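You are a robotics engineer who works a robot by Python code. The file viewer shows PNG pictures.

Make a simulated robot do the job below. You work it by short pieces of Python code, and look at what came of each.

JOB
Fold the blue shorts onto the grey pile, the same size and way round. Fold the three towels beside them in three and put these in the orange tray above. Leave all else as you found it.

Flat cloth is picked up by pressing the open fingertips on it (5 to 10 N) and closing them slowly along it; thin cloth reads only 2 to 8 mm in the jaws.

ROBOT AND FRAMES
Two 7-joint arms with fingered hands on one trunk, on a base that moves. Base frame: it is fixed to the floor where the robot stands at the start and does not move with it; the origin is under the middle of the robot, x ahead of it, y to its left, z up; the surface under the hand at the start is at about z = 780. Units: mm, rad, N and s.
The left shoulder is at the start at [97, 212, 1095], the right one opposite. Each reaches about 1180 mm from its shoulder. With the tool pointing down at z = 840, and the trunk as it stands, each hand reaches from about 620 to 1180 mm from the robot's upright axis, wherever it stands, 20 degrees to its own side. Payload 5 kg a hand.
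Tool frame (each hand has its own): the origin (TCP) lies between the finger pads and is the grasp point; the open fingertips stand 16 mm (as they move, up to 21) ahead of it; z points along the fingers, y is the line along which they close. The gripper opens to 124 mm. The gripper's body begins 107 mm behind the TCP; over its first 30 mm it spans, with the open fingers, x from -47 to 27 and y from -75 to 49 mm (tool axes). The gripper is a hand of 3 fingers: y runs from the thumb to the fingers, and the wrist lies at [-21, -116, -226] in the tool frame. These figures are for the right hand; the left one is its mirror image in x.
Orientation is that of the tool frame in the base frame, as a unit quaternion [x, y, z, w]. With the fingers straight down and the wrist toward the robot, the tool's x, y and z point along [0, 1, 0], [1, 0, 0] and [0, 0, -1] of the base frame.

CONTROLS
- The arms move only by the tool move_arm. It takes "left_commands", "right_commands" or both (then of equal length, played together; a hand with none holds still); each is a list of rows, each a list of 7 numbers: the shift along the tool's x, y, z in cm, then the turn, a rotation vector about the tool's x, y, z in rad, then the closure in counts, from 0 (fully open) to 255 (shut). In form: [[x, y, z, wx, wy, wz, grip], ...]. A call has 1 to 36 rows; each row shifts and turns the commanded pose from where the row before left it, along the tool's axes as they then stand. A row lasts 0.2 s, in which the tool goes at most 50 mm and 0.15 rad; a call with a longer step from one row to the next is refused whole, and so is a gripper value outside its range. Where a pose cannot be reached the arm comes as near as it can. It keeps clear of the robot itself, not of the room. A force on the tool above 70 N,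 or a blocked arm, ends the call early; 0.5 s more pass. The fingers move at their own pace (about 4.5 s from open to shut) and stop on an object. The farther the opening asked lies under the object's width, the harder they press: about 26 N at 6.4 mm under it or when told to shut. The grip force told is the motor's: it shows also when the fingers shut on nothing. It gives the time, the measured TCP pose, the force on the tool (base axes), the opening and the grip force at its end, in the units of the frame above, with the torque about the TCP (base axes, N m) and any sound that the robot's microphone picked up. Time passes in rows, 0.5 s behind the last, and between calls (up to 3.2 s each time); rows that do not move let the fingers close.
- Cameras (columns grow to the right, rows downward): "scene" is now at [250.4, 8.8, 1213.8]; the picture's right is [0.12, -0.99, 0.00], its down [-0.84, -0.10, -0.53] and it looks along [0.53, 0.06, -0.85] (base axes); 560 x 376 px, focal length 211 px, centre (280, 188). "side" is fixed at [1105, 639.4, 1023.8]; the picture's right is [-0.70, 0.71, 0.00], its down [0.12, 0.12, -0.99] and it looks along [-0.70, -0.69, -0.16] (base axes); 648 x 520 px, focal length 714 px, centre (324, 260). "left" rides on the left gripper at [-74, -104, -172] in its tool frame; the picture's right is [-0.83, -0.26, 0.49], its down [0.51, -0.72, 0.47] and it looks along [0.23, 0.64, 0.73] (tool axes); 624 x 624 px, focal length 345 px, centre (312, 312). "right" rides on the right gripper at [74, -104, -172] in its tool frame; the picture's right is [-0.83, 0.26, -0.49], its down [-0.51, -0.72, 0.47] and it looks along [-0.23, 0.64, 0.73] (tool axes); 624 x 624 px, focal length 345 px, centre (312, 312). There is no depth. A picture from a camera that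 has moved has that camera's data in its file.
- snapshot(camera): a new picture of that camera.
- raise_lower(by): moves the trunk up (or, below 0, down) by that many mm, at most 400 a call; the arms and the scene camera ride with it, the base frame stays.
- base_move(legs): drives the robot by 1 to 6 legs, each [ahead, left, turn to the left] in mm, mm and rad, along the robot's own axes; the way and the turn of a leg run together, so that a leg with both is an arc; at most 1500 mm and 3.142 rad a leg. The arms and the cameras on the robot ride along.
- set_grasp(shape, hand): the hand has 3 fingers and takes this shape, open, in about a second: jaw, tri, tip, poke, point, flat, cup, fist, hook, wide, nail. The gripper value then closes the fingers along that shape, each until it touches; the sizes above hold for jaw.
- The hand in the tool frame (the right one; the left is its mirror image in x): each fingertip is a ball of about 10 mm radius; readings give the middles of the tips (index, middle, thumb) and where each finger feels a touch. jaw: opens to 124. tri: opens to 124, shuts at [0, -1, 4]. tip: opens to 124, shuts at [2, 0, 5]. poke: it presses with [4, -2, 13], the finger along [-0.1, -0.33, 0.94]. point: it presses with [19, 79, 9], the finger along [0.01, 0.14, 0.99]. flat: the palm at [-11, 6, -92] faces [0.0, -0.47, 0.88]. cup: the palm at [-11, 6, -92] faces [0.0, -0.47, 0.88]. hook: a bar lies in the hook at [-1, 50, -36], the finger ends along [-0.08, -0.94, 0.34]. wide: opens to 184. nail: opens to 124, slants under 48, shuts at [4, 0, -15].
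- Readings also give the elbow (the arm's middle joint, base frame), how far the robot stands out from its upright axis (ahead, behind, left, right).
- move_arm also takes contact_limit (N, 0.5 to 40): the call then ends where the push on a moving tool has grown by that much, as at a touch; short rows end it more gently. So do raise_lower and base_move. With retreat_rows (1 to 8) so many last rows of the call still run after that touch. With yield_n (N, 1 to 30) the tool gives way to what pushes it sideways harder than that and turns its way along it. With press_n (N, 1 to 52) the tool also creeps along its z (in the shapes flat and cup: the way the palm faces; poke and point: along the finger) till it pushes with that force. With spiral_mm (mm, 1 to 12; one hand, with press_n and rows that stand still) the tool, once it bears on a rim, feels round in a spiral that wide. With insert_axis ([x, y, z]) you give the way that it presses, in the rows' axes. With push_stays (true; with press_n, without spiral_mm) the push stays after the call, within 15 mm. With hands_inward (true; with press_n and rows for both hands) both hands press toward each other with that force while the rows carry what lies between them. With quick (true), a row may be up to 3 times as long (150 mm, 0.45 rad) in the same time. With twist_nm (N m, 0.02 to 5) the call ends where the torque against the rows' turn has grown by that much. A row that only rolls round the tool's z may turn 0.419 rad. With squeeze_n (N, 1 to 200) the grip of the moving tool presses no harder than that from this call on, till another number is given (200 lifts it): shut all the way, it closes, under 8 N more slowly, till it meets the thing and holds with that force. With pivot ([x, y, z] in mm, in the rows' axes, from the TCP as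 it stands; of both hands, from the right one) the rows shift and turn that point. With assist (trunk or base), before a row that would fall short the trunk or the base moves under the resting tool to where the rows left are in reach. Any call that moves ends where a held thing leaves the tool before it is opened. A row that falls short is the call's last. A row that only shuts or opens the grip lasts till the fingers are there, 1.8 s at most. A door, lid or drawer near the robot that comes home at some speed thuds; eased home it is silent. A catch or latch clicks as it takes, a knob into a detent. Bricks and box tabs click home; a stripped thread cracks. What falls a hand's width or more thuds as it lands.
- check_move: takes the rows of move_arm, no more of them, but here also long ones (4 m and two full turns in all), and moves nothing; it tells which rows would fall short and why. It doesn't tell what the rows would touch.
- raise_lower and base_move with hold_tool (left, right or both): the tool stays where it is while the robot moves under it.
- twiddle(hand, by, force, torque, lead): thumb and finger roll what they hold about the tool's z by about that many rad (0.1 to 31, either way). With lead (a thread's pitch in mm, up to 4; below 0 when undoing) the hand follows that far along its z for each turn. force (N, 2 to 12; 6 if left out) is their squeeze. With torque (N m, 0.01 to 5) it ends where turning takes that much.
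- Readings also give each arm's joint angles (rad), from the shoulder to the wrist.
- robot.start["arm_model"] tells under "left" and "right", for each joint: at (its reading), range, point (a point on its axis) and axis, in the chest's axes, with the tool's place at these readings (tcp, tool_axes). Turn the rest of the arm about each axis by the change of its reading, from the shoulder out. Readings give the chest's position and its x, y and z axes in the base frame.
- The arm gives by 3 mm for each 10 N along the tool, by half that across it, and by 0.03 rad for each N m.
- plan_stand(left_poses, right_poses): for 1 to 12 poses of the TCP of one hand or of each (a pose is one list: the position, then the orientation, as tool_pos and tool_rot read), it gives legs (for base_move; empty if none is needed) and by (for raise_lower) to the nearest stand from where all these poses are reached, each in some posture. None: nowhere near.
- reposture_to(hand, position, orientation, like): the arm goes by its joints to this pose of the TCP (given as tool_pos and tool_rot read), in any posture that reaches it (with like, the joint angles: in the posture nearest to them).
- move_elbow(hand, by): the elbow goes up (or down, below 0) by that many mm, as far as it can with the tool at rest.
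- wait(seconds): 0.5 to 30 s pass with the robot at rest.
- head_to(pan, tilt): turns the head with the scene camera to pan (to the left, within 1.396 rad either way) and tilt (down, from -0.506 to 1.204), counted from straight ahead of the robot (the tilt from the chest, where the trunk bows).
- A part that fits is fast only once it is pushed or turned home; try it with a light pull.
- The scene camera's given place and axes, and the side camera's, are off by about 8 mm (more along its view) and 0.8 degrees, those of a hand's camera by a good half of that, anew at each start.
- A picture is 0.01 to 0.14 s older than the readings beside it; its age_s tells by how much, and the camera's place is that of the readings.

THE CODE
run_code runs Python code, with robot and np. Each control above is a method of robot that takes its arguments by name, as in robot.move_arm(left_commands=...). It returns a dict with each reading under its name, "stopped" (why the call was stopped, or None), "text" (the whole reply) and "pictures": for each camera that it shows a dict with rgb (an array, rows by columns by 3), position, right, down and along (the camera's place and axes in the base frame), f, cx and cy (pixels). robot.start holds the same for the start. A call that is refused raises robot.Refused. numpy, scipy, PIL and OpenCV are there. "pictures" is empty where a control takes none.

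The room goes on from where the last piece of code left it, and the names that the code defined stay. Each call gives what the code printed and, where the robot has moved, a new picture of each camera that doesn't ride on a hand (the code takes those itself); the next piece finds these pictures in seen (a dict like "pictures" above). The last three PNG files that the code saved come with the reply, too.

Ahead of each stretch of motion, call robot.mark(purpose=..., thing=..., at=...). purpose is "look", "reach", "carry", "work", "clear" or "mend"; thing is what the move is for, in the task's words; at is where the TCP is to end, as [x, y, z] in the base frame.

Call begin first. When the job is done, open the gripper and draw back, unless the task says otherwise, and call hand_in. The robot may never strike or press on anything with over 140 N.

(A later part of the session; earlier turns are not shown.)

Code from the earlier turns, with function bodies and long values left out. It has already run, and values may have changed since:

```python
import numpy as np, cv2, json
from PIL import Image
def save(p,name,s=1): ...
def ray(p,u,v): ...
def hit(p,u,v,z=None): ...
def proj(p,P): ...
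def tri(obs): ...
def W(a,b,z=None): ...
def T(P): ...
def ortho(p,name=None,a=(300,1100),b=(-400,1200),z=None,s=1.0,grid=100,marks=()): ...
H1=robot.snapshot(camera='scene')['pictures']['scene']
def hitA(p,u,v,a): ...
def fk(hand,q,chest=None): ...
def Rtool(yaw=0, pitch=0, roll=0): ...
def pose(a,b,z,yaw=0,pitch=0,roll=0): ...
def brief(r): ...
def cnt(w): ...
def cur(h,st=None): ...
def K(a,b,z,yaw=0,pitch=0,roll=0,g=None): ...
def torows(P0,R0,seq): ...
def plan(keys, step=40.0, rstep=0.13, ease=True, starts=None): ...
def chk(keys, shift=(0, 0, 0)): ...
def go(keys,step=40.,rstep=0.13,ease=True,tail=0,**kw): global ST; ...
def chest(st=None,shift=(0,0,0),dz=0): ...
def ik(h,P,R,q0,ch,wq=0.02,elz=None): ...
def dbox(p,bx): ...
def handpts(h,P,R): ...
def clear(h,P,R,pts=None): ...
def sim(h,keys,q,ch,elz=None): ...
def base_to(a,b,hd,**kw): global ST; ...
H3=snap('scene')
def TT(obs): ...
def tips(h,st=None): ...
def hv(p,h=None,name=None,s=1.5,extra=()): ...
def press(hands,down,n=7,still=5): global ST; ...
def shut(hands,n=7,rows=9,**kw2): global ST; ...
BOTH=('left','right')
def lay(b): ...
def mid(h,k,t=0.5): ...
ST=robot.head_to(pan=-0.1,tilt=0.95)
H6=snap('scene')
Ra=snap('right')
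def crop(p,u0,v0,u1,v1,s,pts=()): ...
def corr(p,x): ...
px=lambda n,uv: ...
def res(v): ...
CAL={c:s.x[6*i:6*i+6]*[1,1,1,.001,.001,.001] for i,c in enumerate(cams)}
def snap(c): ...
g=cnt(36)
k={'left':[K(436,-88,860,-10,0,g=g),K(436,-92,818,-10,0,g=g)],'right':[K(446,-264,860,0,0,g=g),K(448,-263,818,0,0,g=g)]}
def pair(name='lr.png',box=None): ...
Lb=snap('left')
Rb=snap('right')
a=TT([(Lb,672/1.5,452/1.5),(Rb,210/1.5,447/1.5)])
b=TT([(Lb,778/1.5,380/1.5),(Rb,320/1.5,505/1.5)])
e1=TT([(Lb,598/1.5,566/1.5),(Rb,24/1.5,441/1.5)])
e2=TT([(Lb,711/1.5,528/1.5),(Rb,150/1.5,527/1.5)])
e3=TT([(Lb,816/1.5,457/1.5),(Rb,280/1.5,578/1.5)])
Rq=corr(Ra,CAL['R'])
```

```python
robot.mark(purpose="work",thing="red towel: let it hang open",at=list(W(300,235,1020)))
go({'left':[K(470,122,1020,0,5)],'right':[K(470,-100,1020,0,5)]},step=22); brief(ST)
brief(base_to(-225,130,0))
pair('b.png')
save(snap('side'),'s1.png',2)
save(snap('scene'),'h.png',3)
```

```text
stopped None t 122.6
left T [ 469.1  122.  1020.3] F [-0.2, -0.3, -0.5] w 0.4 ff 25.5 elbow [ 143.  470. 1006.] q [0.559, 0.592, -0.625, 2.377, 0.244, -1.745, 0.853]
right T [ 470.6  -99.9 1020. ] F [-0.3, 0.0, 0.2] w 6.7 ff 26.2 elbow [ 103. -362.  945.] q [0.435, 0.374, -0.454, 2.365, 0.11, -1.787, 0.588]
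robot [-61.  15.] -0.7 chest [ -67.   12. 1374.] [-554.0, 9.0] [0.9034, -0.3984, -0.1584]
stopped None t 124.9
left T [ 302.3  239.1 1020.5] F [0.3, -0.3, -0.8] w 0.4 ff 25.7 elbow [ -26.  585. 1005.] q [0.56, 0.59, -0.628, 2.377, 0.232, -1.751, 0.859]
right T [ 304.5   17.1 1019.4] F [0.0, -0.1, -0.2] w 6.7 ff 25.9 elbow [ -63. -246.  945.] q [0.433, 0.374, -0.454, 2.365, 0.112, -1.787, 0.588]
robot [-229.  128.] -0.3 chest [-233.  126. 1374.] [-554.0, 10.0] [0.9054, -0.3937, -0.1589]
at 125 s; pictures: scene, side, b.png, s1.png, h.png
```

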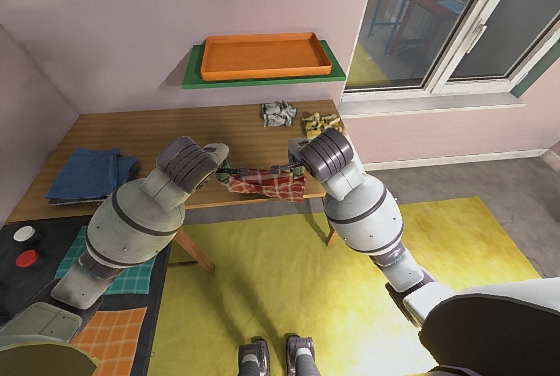

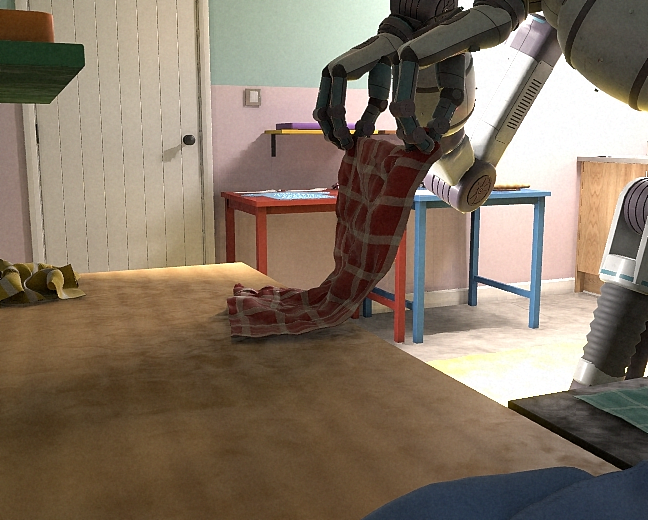

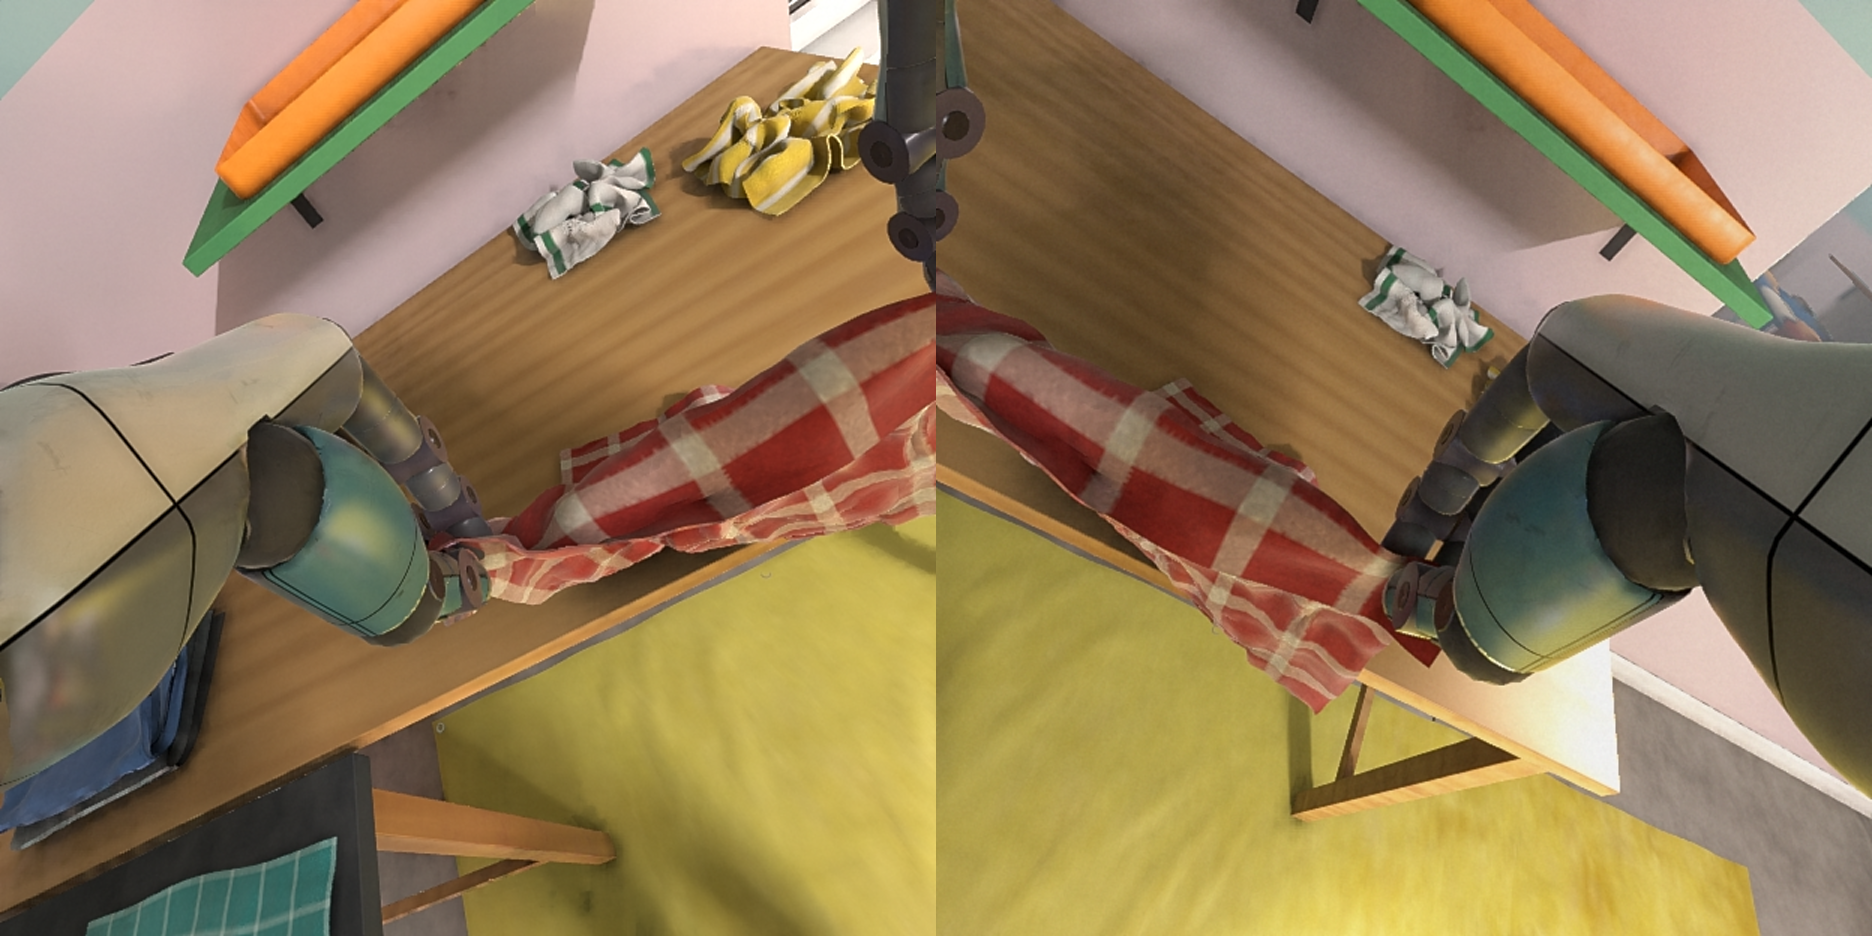

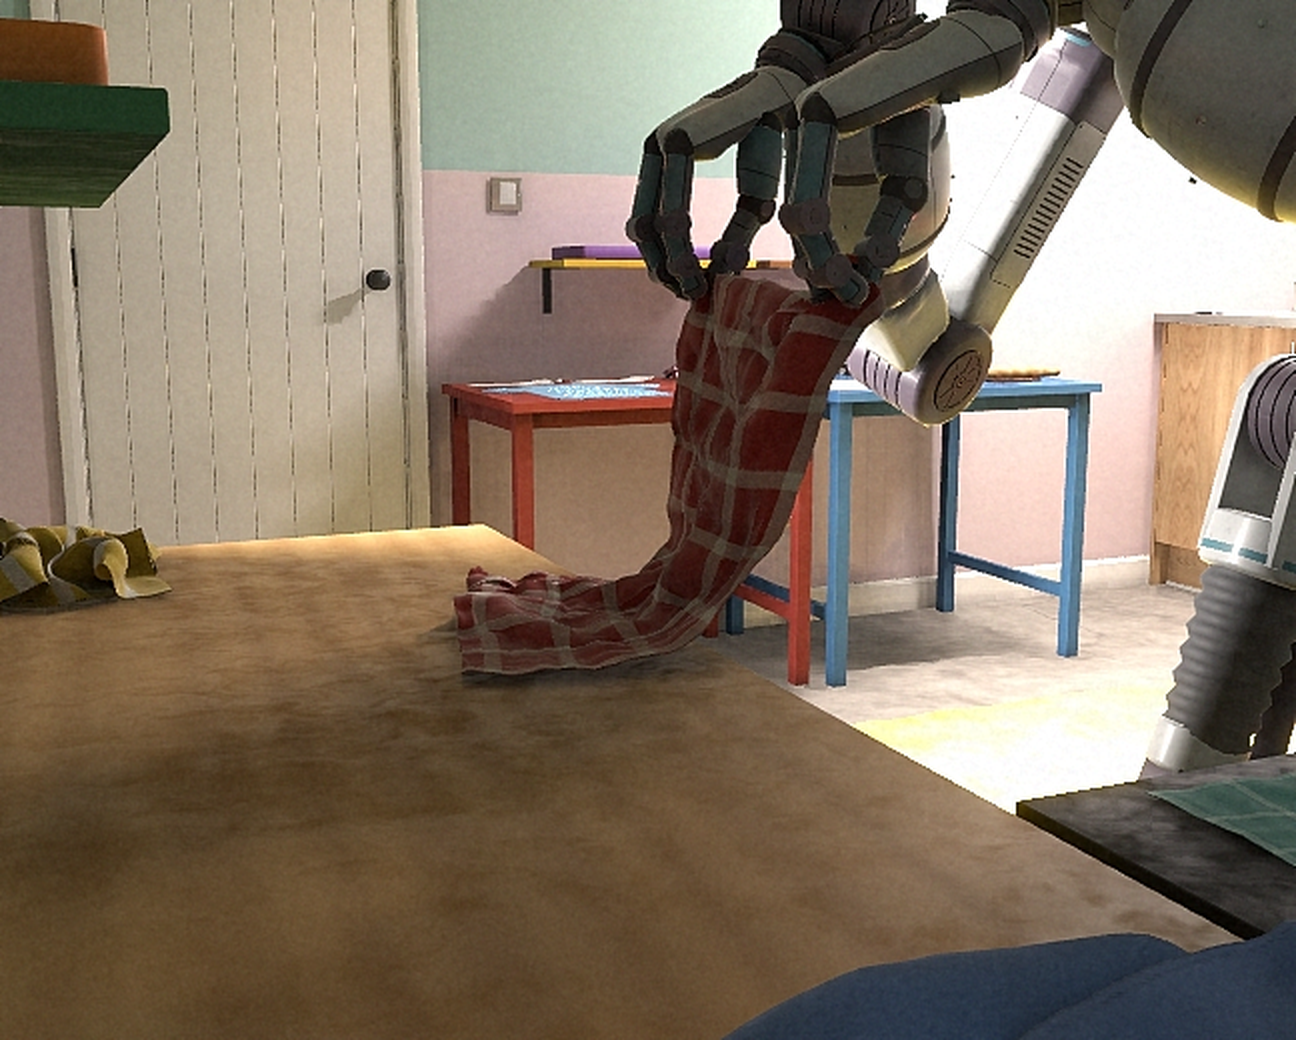

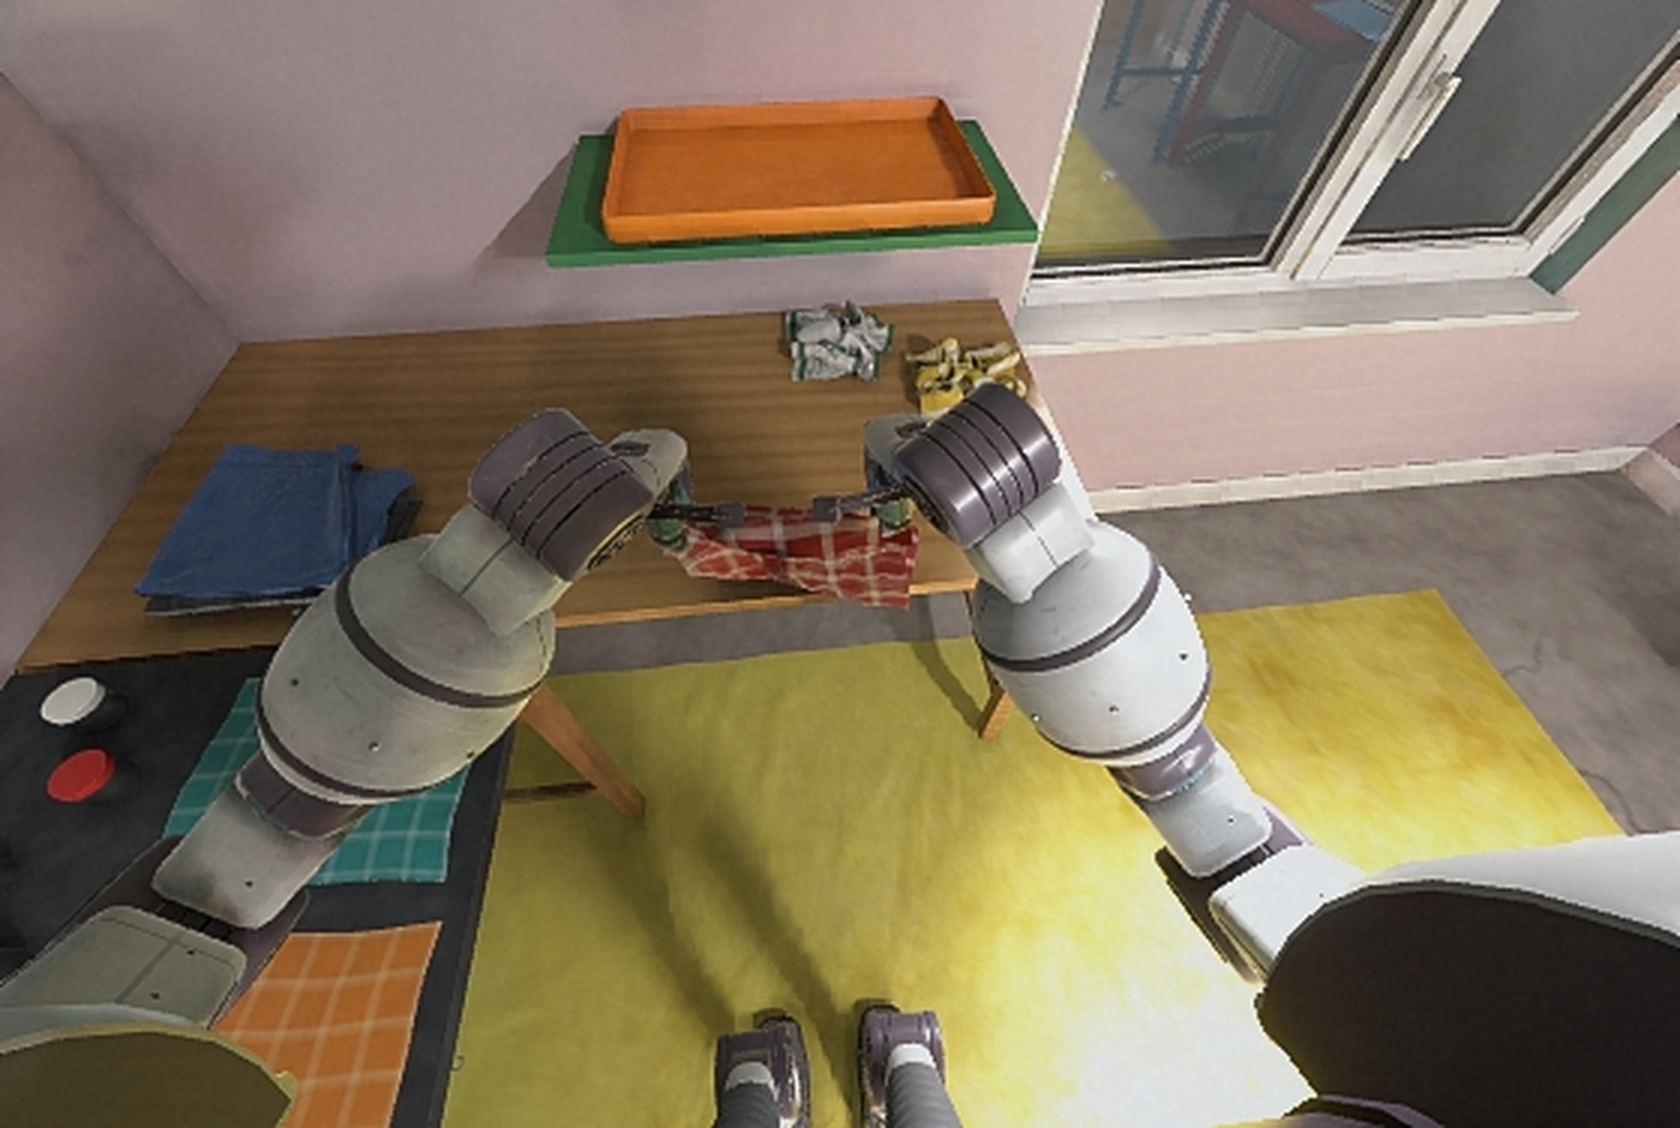

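```python
k={'left':[K(310,241,1230,0,12)],'right':[K(310,15,1230,0,12)]}
print(chk(k)); go(k,step=35); brief(ST)
pair('b.png')
Sb=snap('side'); save(Sb,'s1.png',2)
Hb=snap('scene'); save(Hb,'h.png',3)
```

```text
every row is in reach
left fingertips at the last pose, as now bent (base frame): [[387.0, 87.0, 1228.0], [393.0, 112.0, 1229.0], [374.0, 103.0, 1227.0]]
right fingertips at the last pose, as now bent (base frame): [[304.0, -106.0, 1229.0], [294.0, -126.0, 1230.0], [284.0, -106.0, 1228.0]]
stopped None t 127.4
left T [ 308.5  240.9 1229.9] F [0.1, -0.7, -0.7] w 0.4 ff 25.6 elbow [ 117.  603. 1147.] q [1.058, 0.637, -0.661, 2.464, 0.578, -2.012, 1.023]
right T [ 308.5   15.1 1230.1] F [-0.4, 0.1, -0.4] w 6.7 ff 25.8 elbow [ 116. -347. 1146.] q [1.063, 0.621, -0.67, 2.457, 0.574, -2.009, 1.018]
robot [-229.  128.] -0.3 chest [-235.  126. 1375.] [-554.0, 10.0] [0.9059, -0.394, -0.1554]
at 129 s; pictures: scene, side, b.png, s1.png, h.png
```

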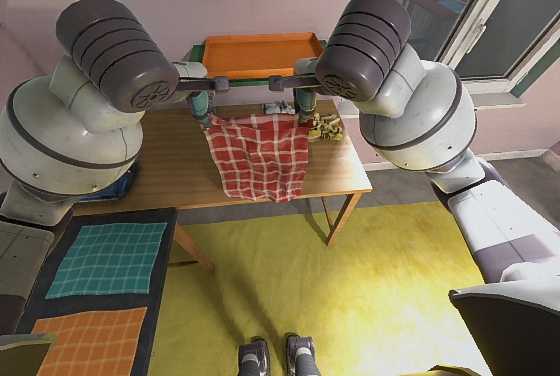

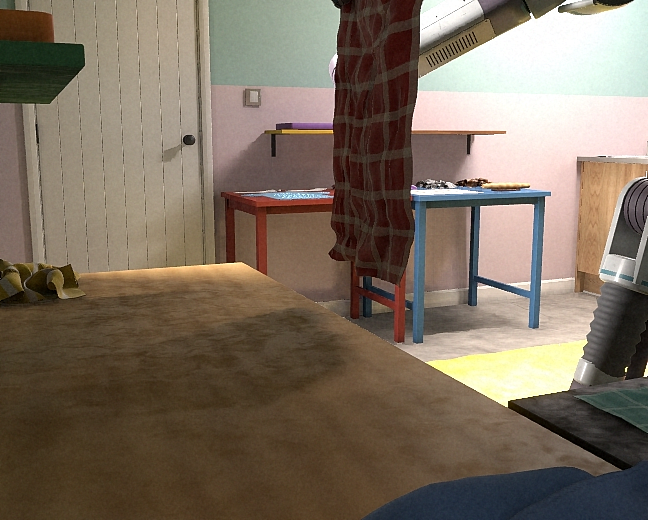

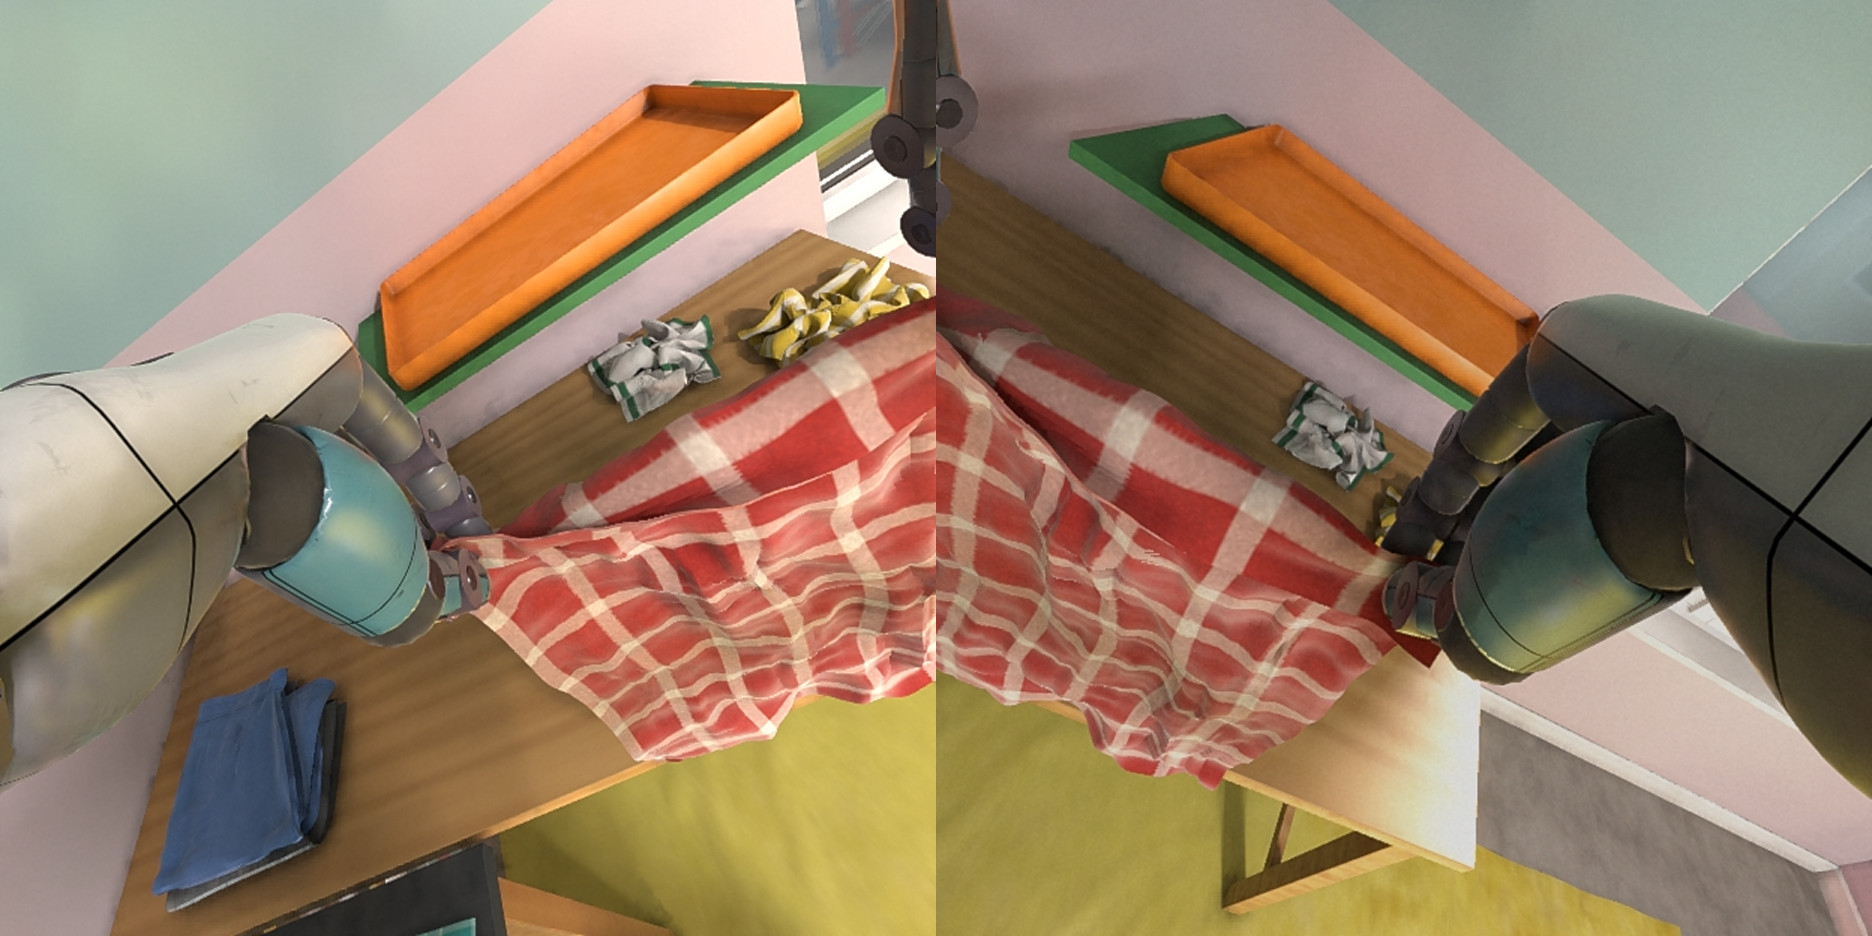

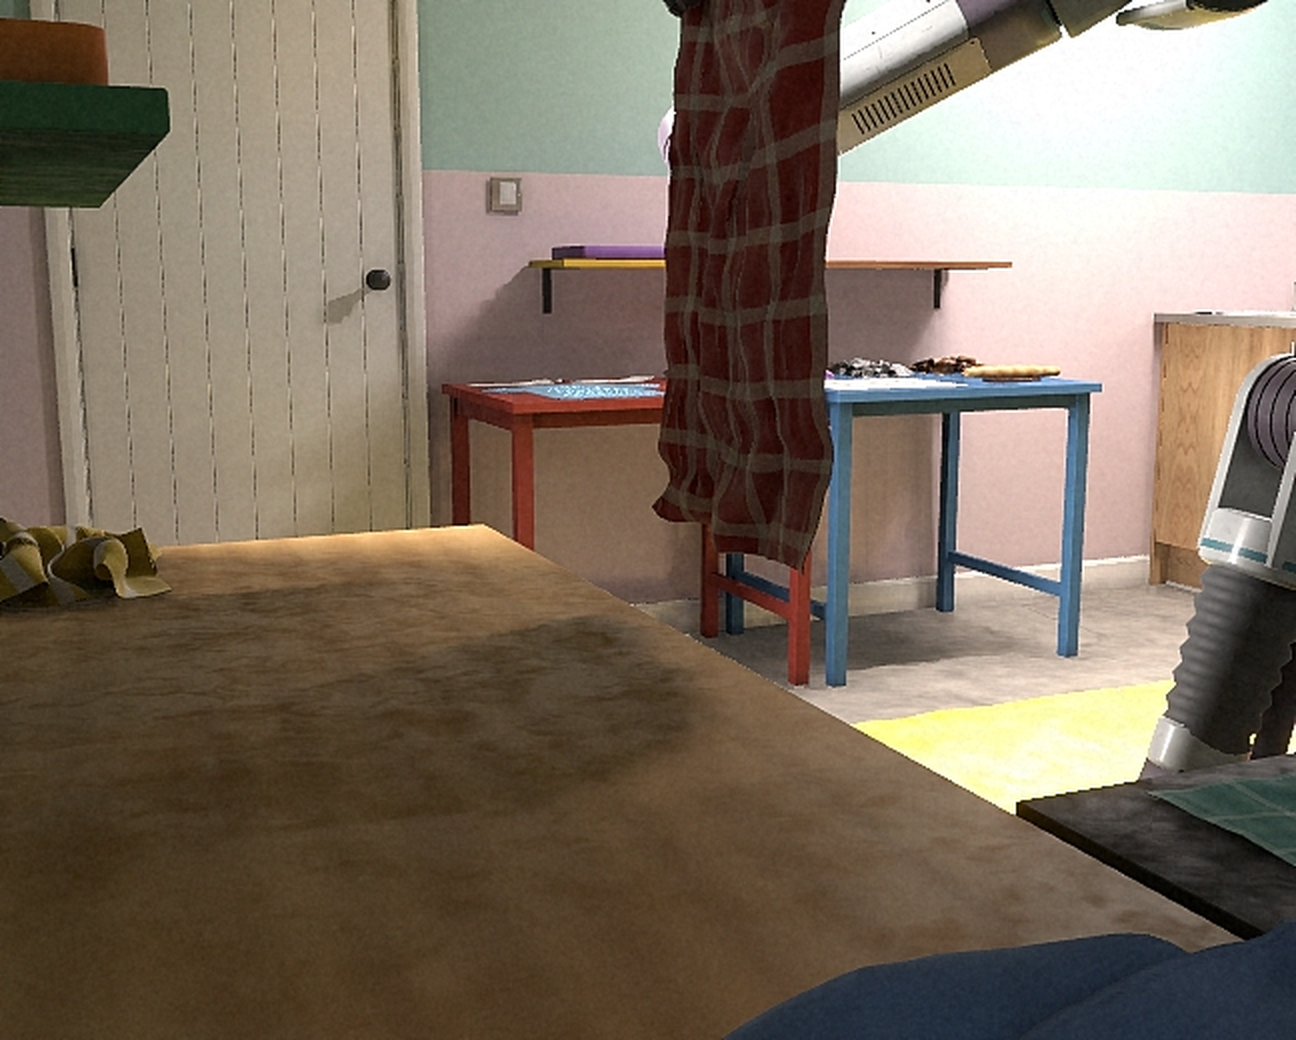

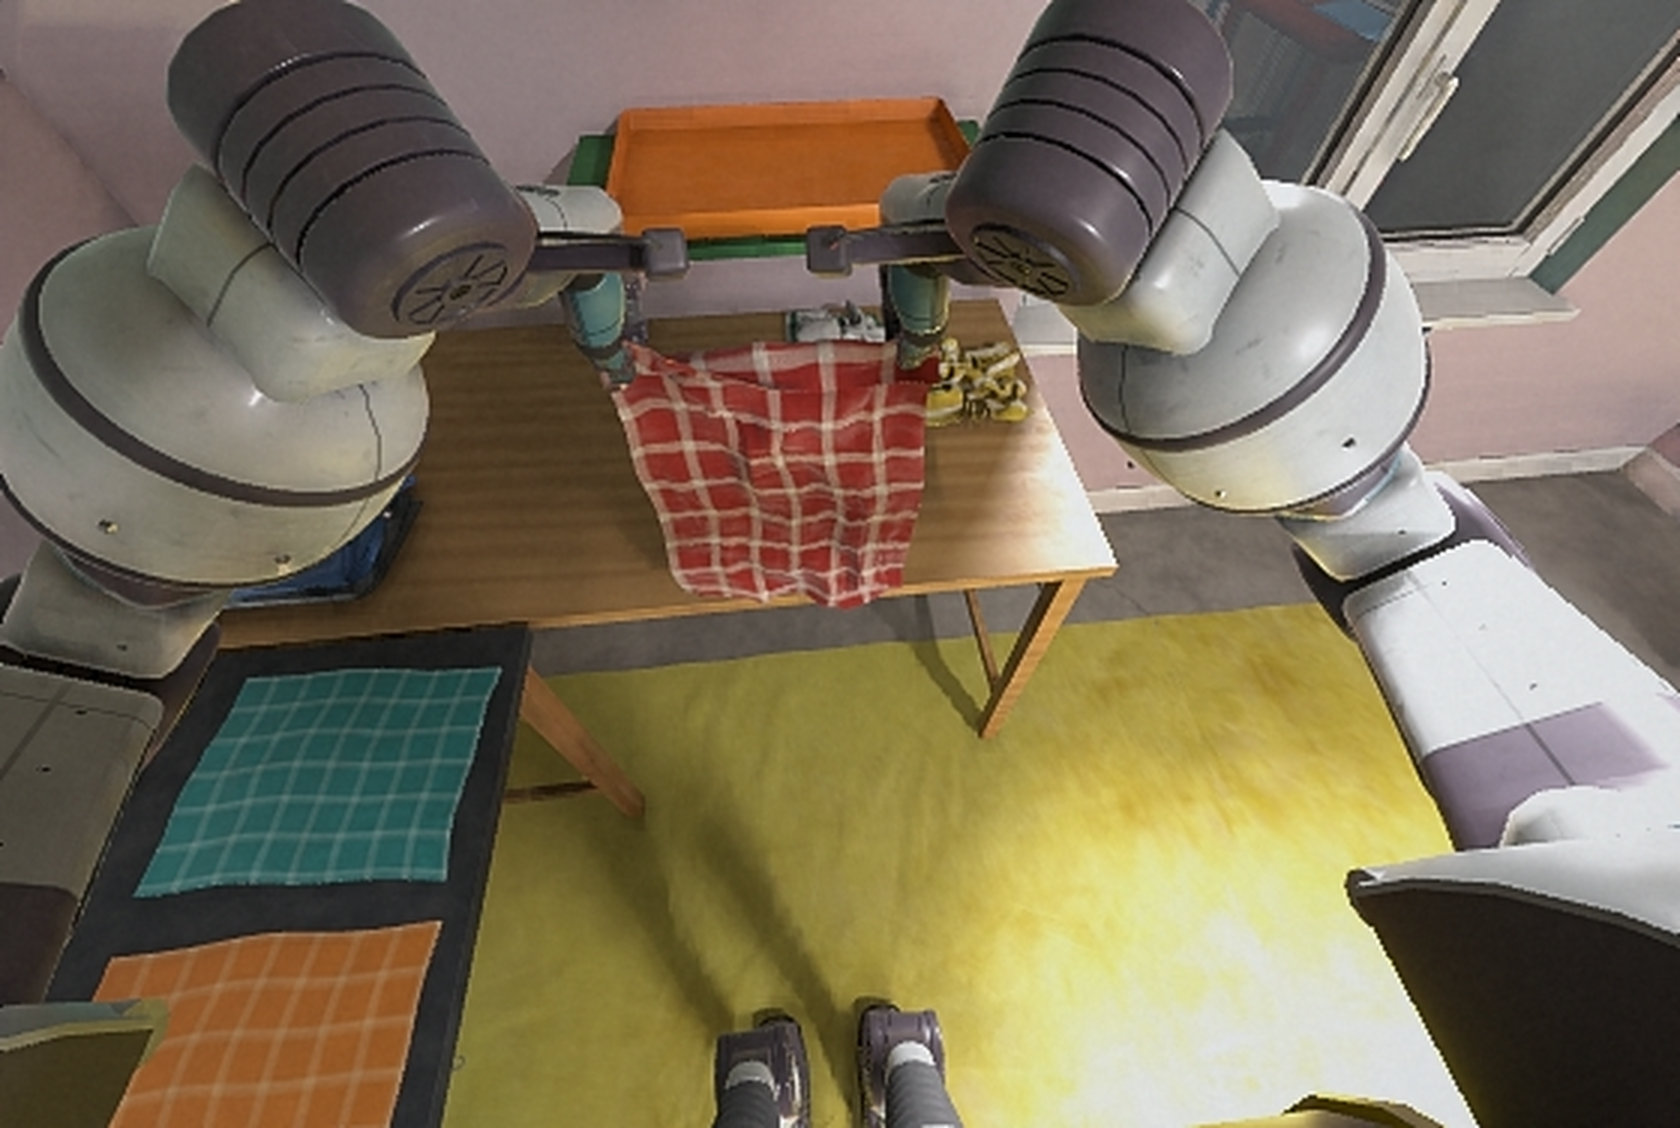

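```python
Lc=snap('left');Rc=snap('right')
print('BL',TT([(Lc,640/1.5,762/1.5),(Sb,400,284),(Hb,683/3,588/3)]))
print('BR',TT([(Rc,(1253-936)/1.5,750/1.5),(Sb,327,253),(Hb,900/3,588/3)]))
H6c=corr(H6,CAL['H']);H3c=corr(H3,CAL['H']);H1c=corr(H1,CAL['H'])
print('tray FL',TT([(Lc,398/1.5,376/1.5),(Rc,(1167-936)/1.5,156/1.5),(H6c,477/3,294/3),(H3c,950/3,290/3)]))
print('tray FR',TT([(Lc,798/1.5,92/1.5),(H6c,929/3,268/3),(H1c,1178/3,609/3)]))
print('tray BL',TT([(Lc,382/1.5,281/1.5),(Rc,(1277-936)/1.5,125/1.5),(H6c,525/3,160/3),(H3c,1043/3,156/3)]))
print('tray BR',TT([(Lc,650/1.5,86/1.5),(H6c,881/3,144/3),(H3c,1565/3,243/3)]))
print('shelf top FL',TT([(Rc,(1069-936)/1.5,141/1.5),(H6c,415/3,339/3),(H3c,858/3,319/3)]))
print('floor BR',TT([(Lc,647/1.5,110/1.5),(H6c,872/3,170/3),(H3c,1530/3,274/3)]))
print('front edge',[T(hit(Lc,u/1.5,v/1.5,780)).round(0) for u,v in [(487,833),(640,763)]],T(hit(Rc,(1475-936)/1.5,866/1.5,780)).round(0))
ortho(H6c,'o1.png',a=(650,1150),b=(-300,480),s=2,z=1135,grid=50);
```

```text
BL (array([351., 274., 846.]), [[np.float64(3.7), np.float64(-5.9)], [np.float64(4.3), np.float64(0.8)], [np.float64(-1.4), np.float64(0.1)]])
BR (array([344., -23., 844.]), [[np.float64(-18.5), np.float64(16.3)], [np.float64(-7.2), np.float64(-1.4)], [np.float64(1.9), np.float64(-4.1)]])
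tray FL (array([ 749.,  334., 1125.]), [[np.float64(-3.4), np.float64(-1.5)], [np.float64(-0.1), np.float64(2.6)], [np.float64(0.1), np.float64(0.4)], [np.float64(0.8), np.float64(0.6)]])
tray FR (array([ 752., -181., 1130.]), [[np.float64(-1.1), np.float64(0.6)], [np.float64(-0.1), np.float64(-0.0)], [np.float64(0.9), np.float64(0.1)]])
tray BL (array([1073.,  335., 1134.]), [[np.float64(-0.3), np.float64(1.2)], [np.float64(-0.4), np.float64(-0.6)], [np.float64(-0.1), np.float64(-0.3)], [np.float64(1.1), np.float64(0.1)]])
tray BR (array([1096., -175., 1129.]), [[np.float64(-1.6), np.float64(-0.1)], [np.float64(0.1), np.float64(-0.3)], [np.float64(0.0), np.float64(1.4)]])
shelf top FL (array([ 711.,  407., 1100.]), [[np.float64(1.0), np.float64(1.2)], [np.float64(-0.8), np.float64(0.0)], [np.float64(0.3), np.float64(-0.1)]])
floor BR (array([1073., -158., 1106.]), [[np.float64(1.0), np.float64(-0.2)], [np.float64(-0.3), np.float64(-0.9)], [np.float64(-0.8), np.float64(0.8)]])
front edge [array([361., 488., 780.]), array([368., 296., 780.])] [ 374. -352.  780.]
at 130 s; pictures: o1.png
```

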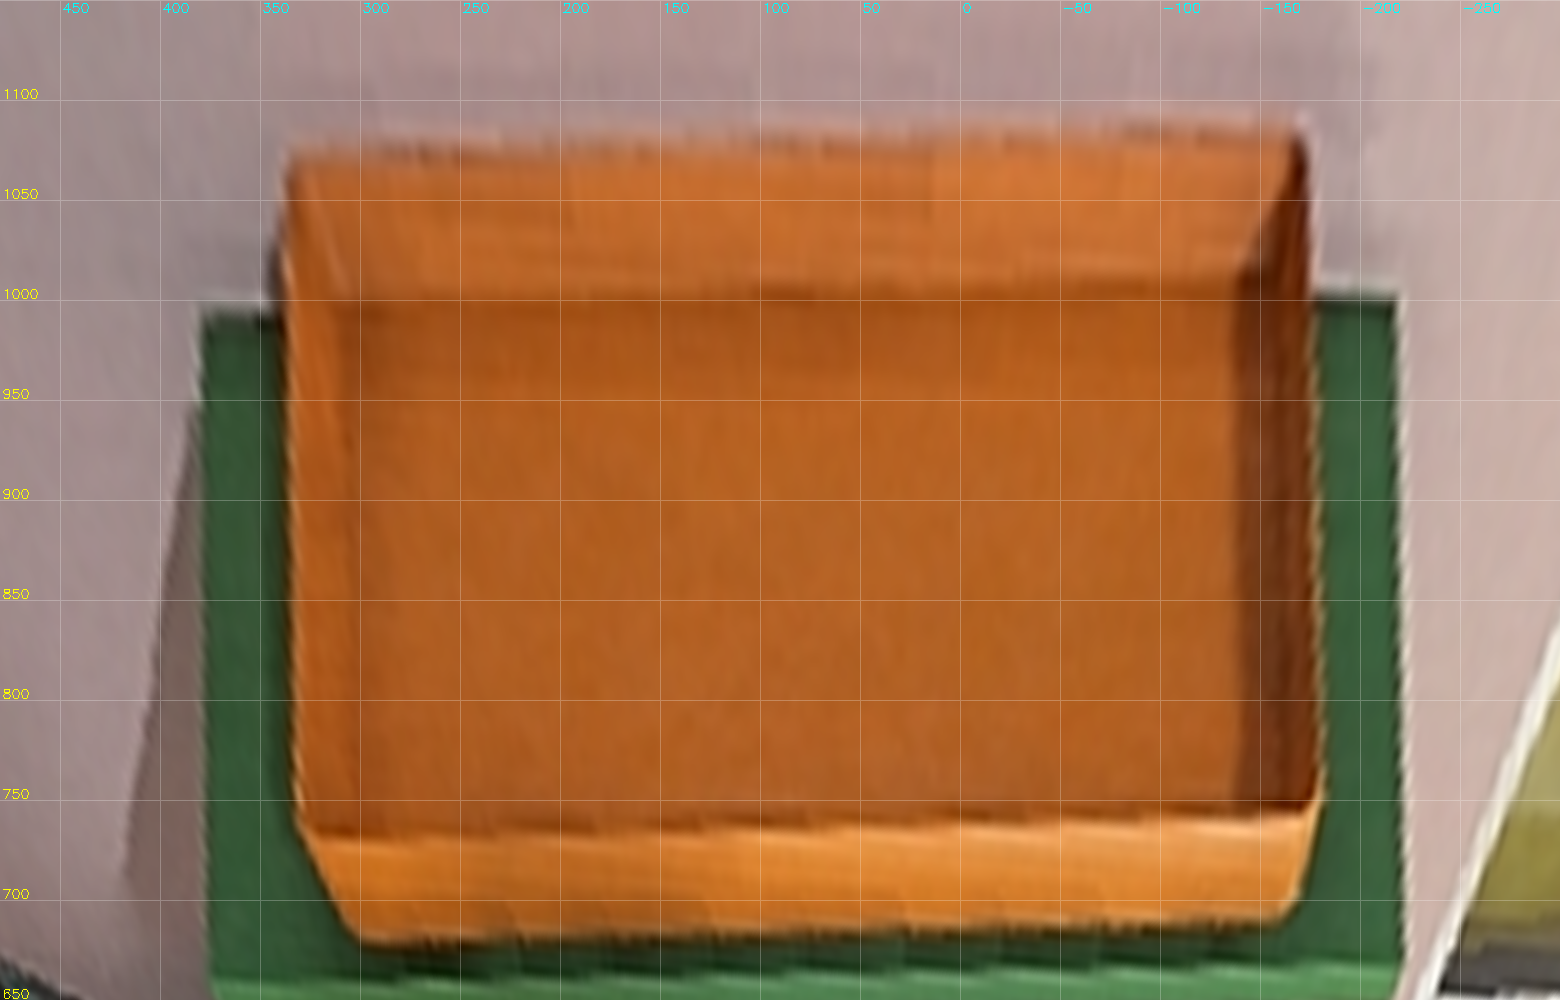

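```python
SHELF=(np.array([712,-245,1076.]),np.array([1080,413,1100.])); TRAY=(np.array([738,-182,1100.]),np.array([1085,337,1136.]))
def both(lst,bl,br,dl=0,dr=0):
    return {'left':[K(a+dl,bl,z,0,p) for a,z,p in lst],'right':[K(a+dr,br,z,0,p) for a,z,p in lst]}
k=both([(305,1050,5),(330,900,0),(420,845,0),(600,835,5),(770,835,18)],241,15,0,-12)
print(chk(k)); sim('left',k['left'],ST['left_joint angles'],chest())
robot.mark(purpose="work",thing="red towel: lay it flat",at=list(W(770,241,835)))
go(k,step=35); brief(ST)
pair('b.png')
ortho(snap('scene'),'o1.png',a=(330,900),b=(-100,360),s=2,z=783,grid=50); save(snap('side'),'s1.png',2)
```

```text
every row is in reach
left fingertips at the last pose, as now bent (base frame): [[811.0, -97.0, 835.0], [817.0, -73.0, 836.0], [798.0, -82.0, 833.0]]
right fingertips at the last pose, as now bent (base frame): [[717.0, -283.0, 836.0], [708.0, -303.0, 836.0], [698.0, -283.0, 833.0]]
left [ 305.  241. 1050.] err 0.0 0.0 q [ 0.77  0.73 -0.8   2.39  0.39 -1.73  1.05] elbow [  23.  638. 1082.] clear shelf,table (327, 242)
left [330. 241. 900.] err 0.0 0.0 q [ 0.64  0.72 -0.9   2.16  0.29 -1.47  1.04] elbow [ -17.  632. 1048.] clear shelf,table (321, 145)
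left [420. 241. 845.] err 0.0 0.0 q [ 0.7   0.63 -0.91  1.87  0.29 -1.31  0.95] elbow [  15.  597. 1039.] clear shelf,table (258, 90)
left [600. 241. 835.] err 0.0 0.0 q [ 0.9   0.45 -0.92  1.38  0.32 -1.05  0.81] elbow [ 104.  518. 1060.] clear shelf,table (133, 85)
left [770. 241. 835.] err 0.0 0.0 q [ 1.1   0.21 -0.94  0.74  0.2  -0.58  0.78] elbow [ 183.  406. 1110.] clear shelf,table (75, 96)
stopped None t 135.3
left T [770.7 238.8 837.2] F [-0.3, -0.2, -0.3] w 0.4 ff 25.9 elbow [ 188.  412. 1118.] q [1.127, 0.223, -1.018, 0.749, 0.22, -0.574, 0.845]
right T [758.4  15.6 836.4] F [-0.5, -0.2, 0.0] w 6.7 ff 25.6 elbow [ 180. -171. 1113.] q [1.115, 0.239, -1.037, 0.806, 0.218, -0.604, 0.859]
robot [-229.  128.] -0.3 chest [-235.  127. 1374.] [-554.0, 10.0] [0.9054, -0.3938, -0.1584]
at 135 s; pictures: scene, side, b.png, o1.png, s1.png
```

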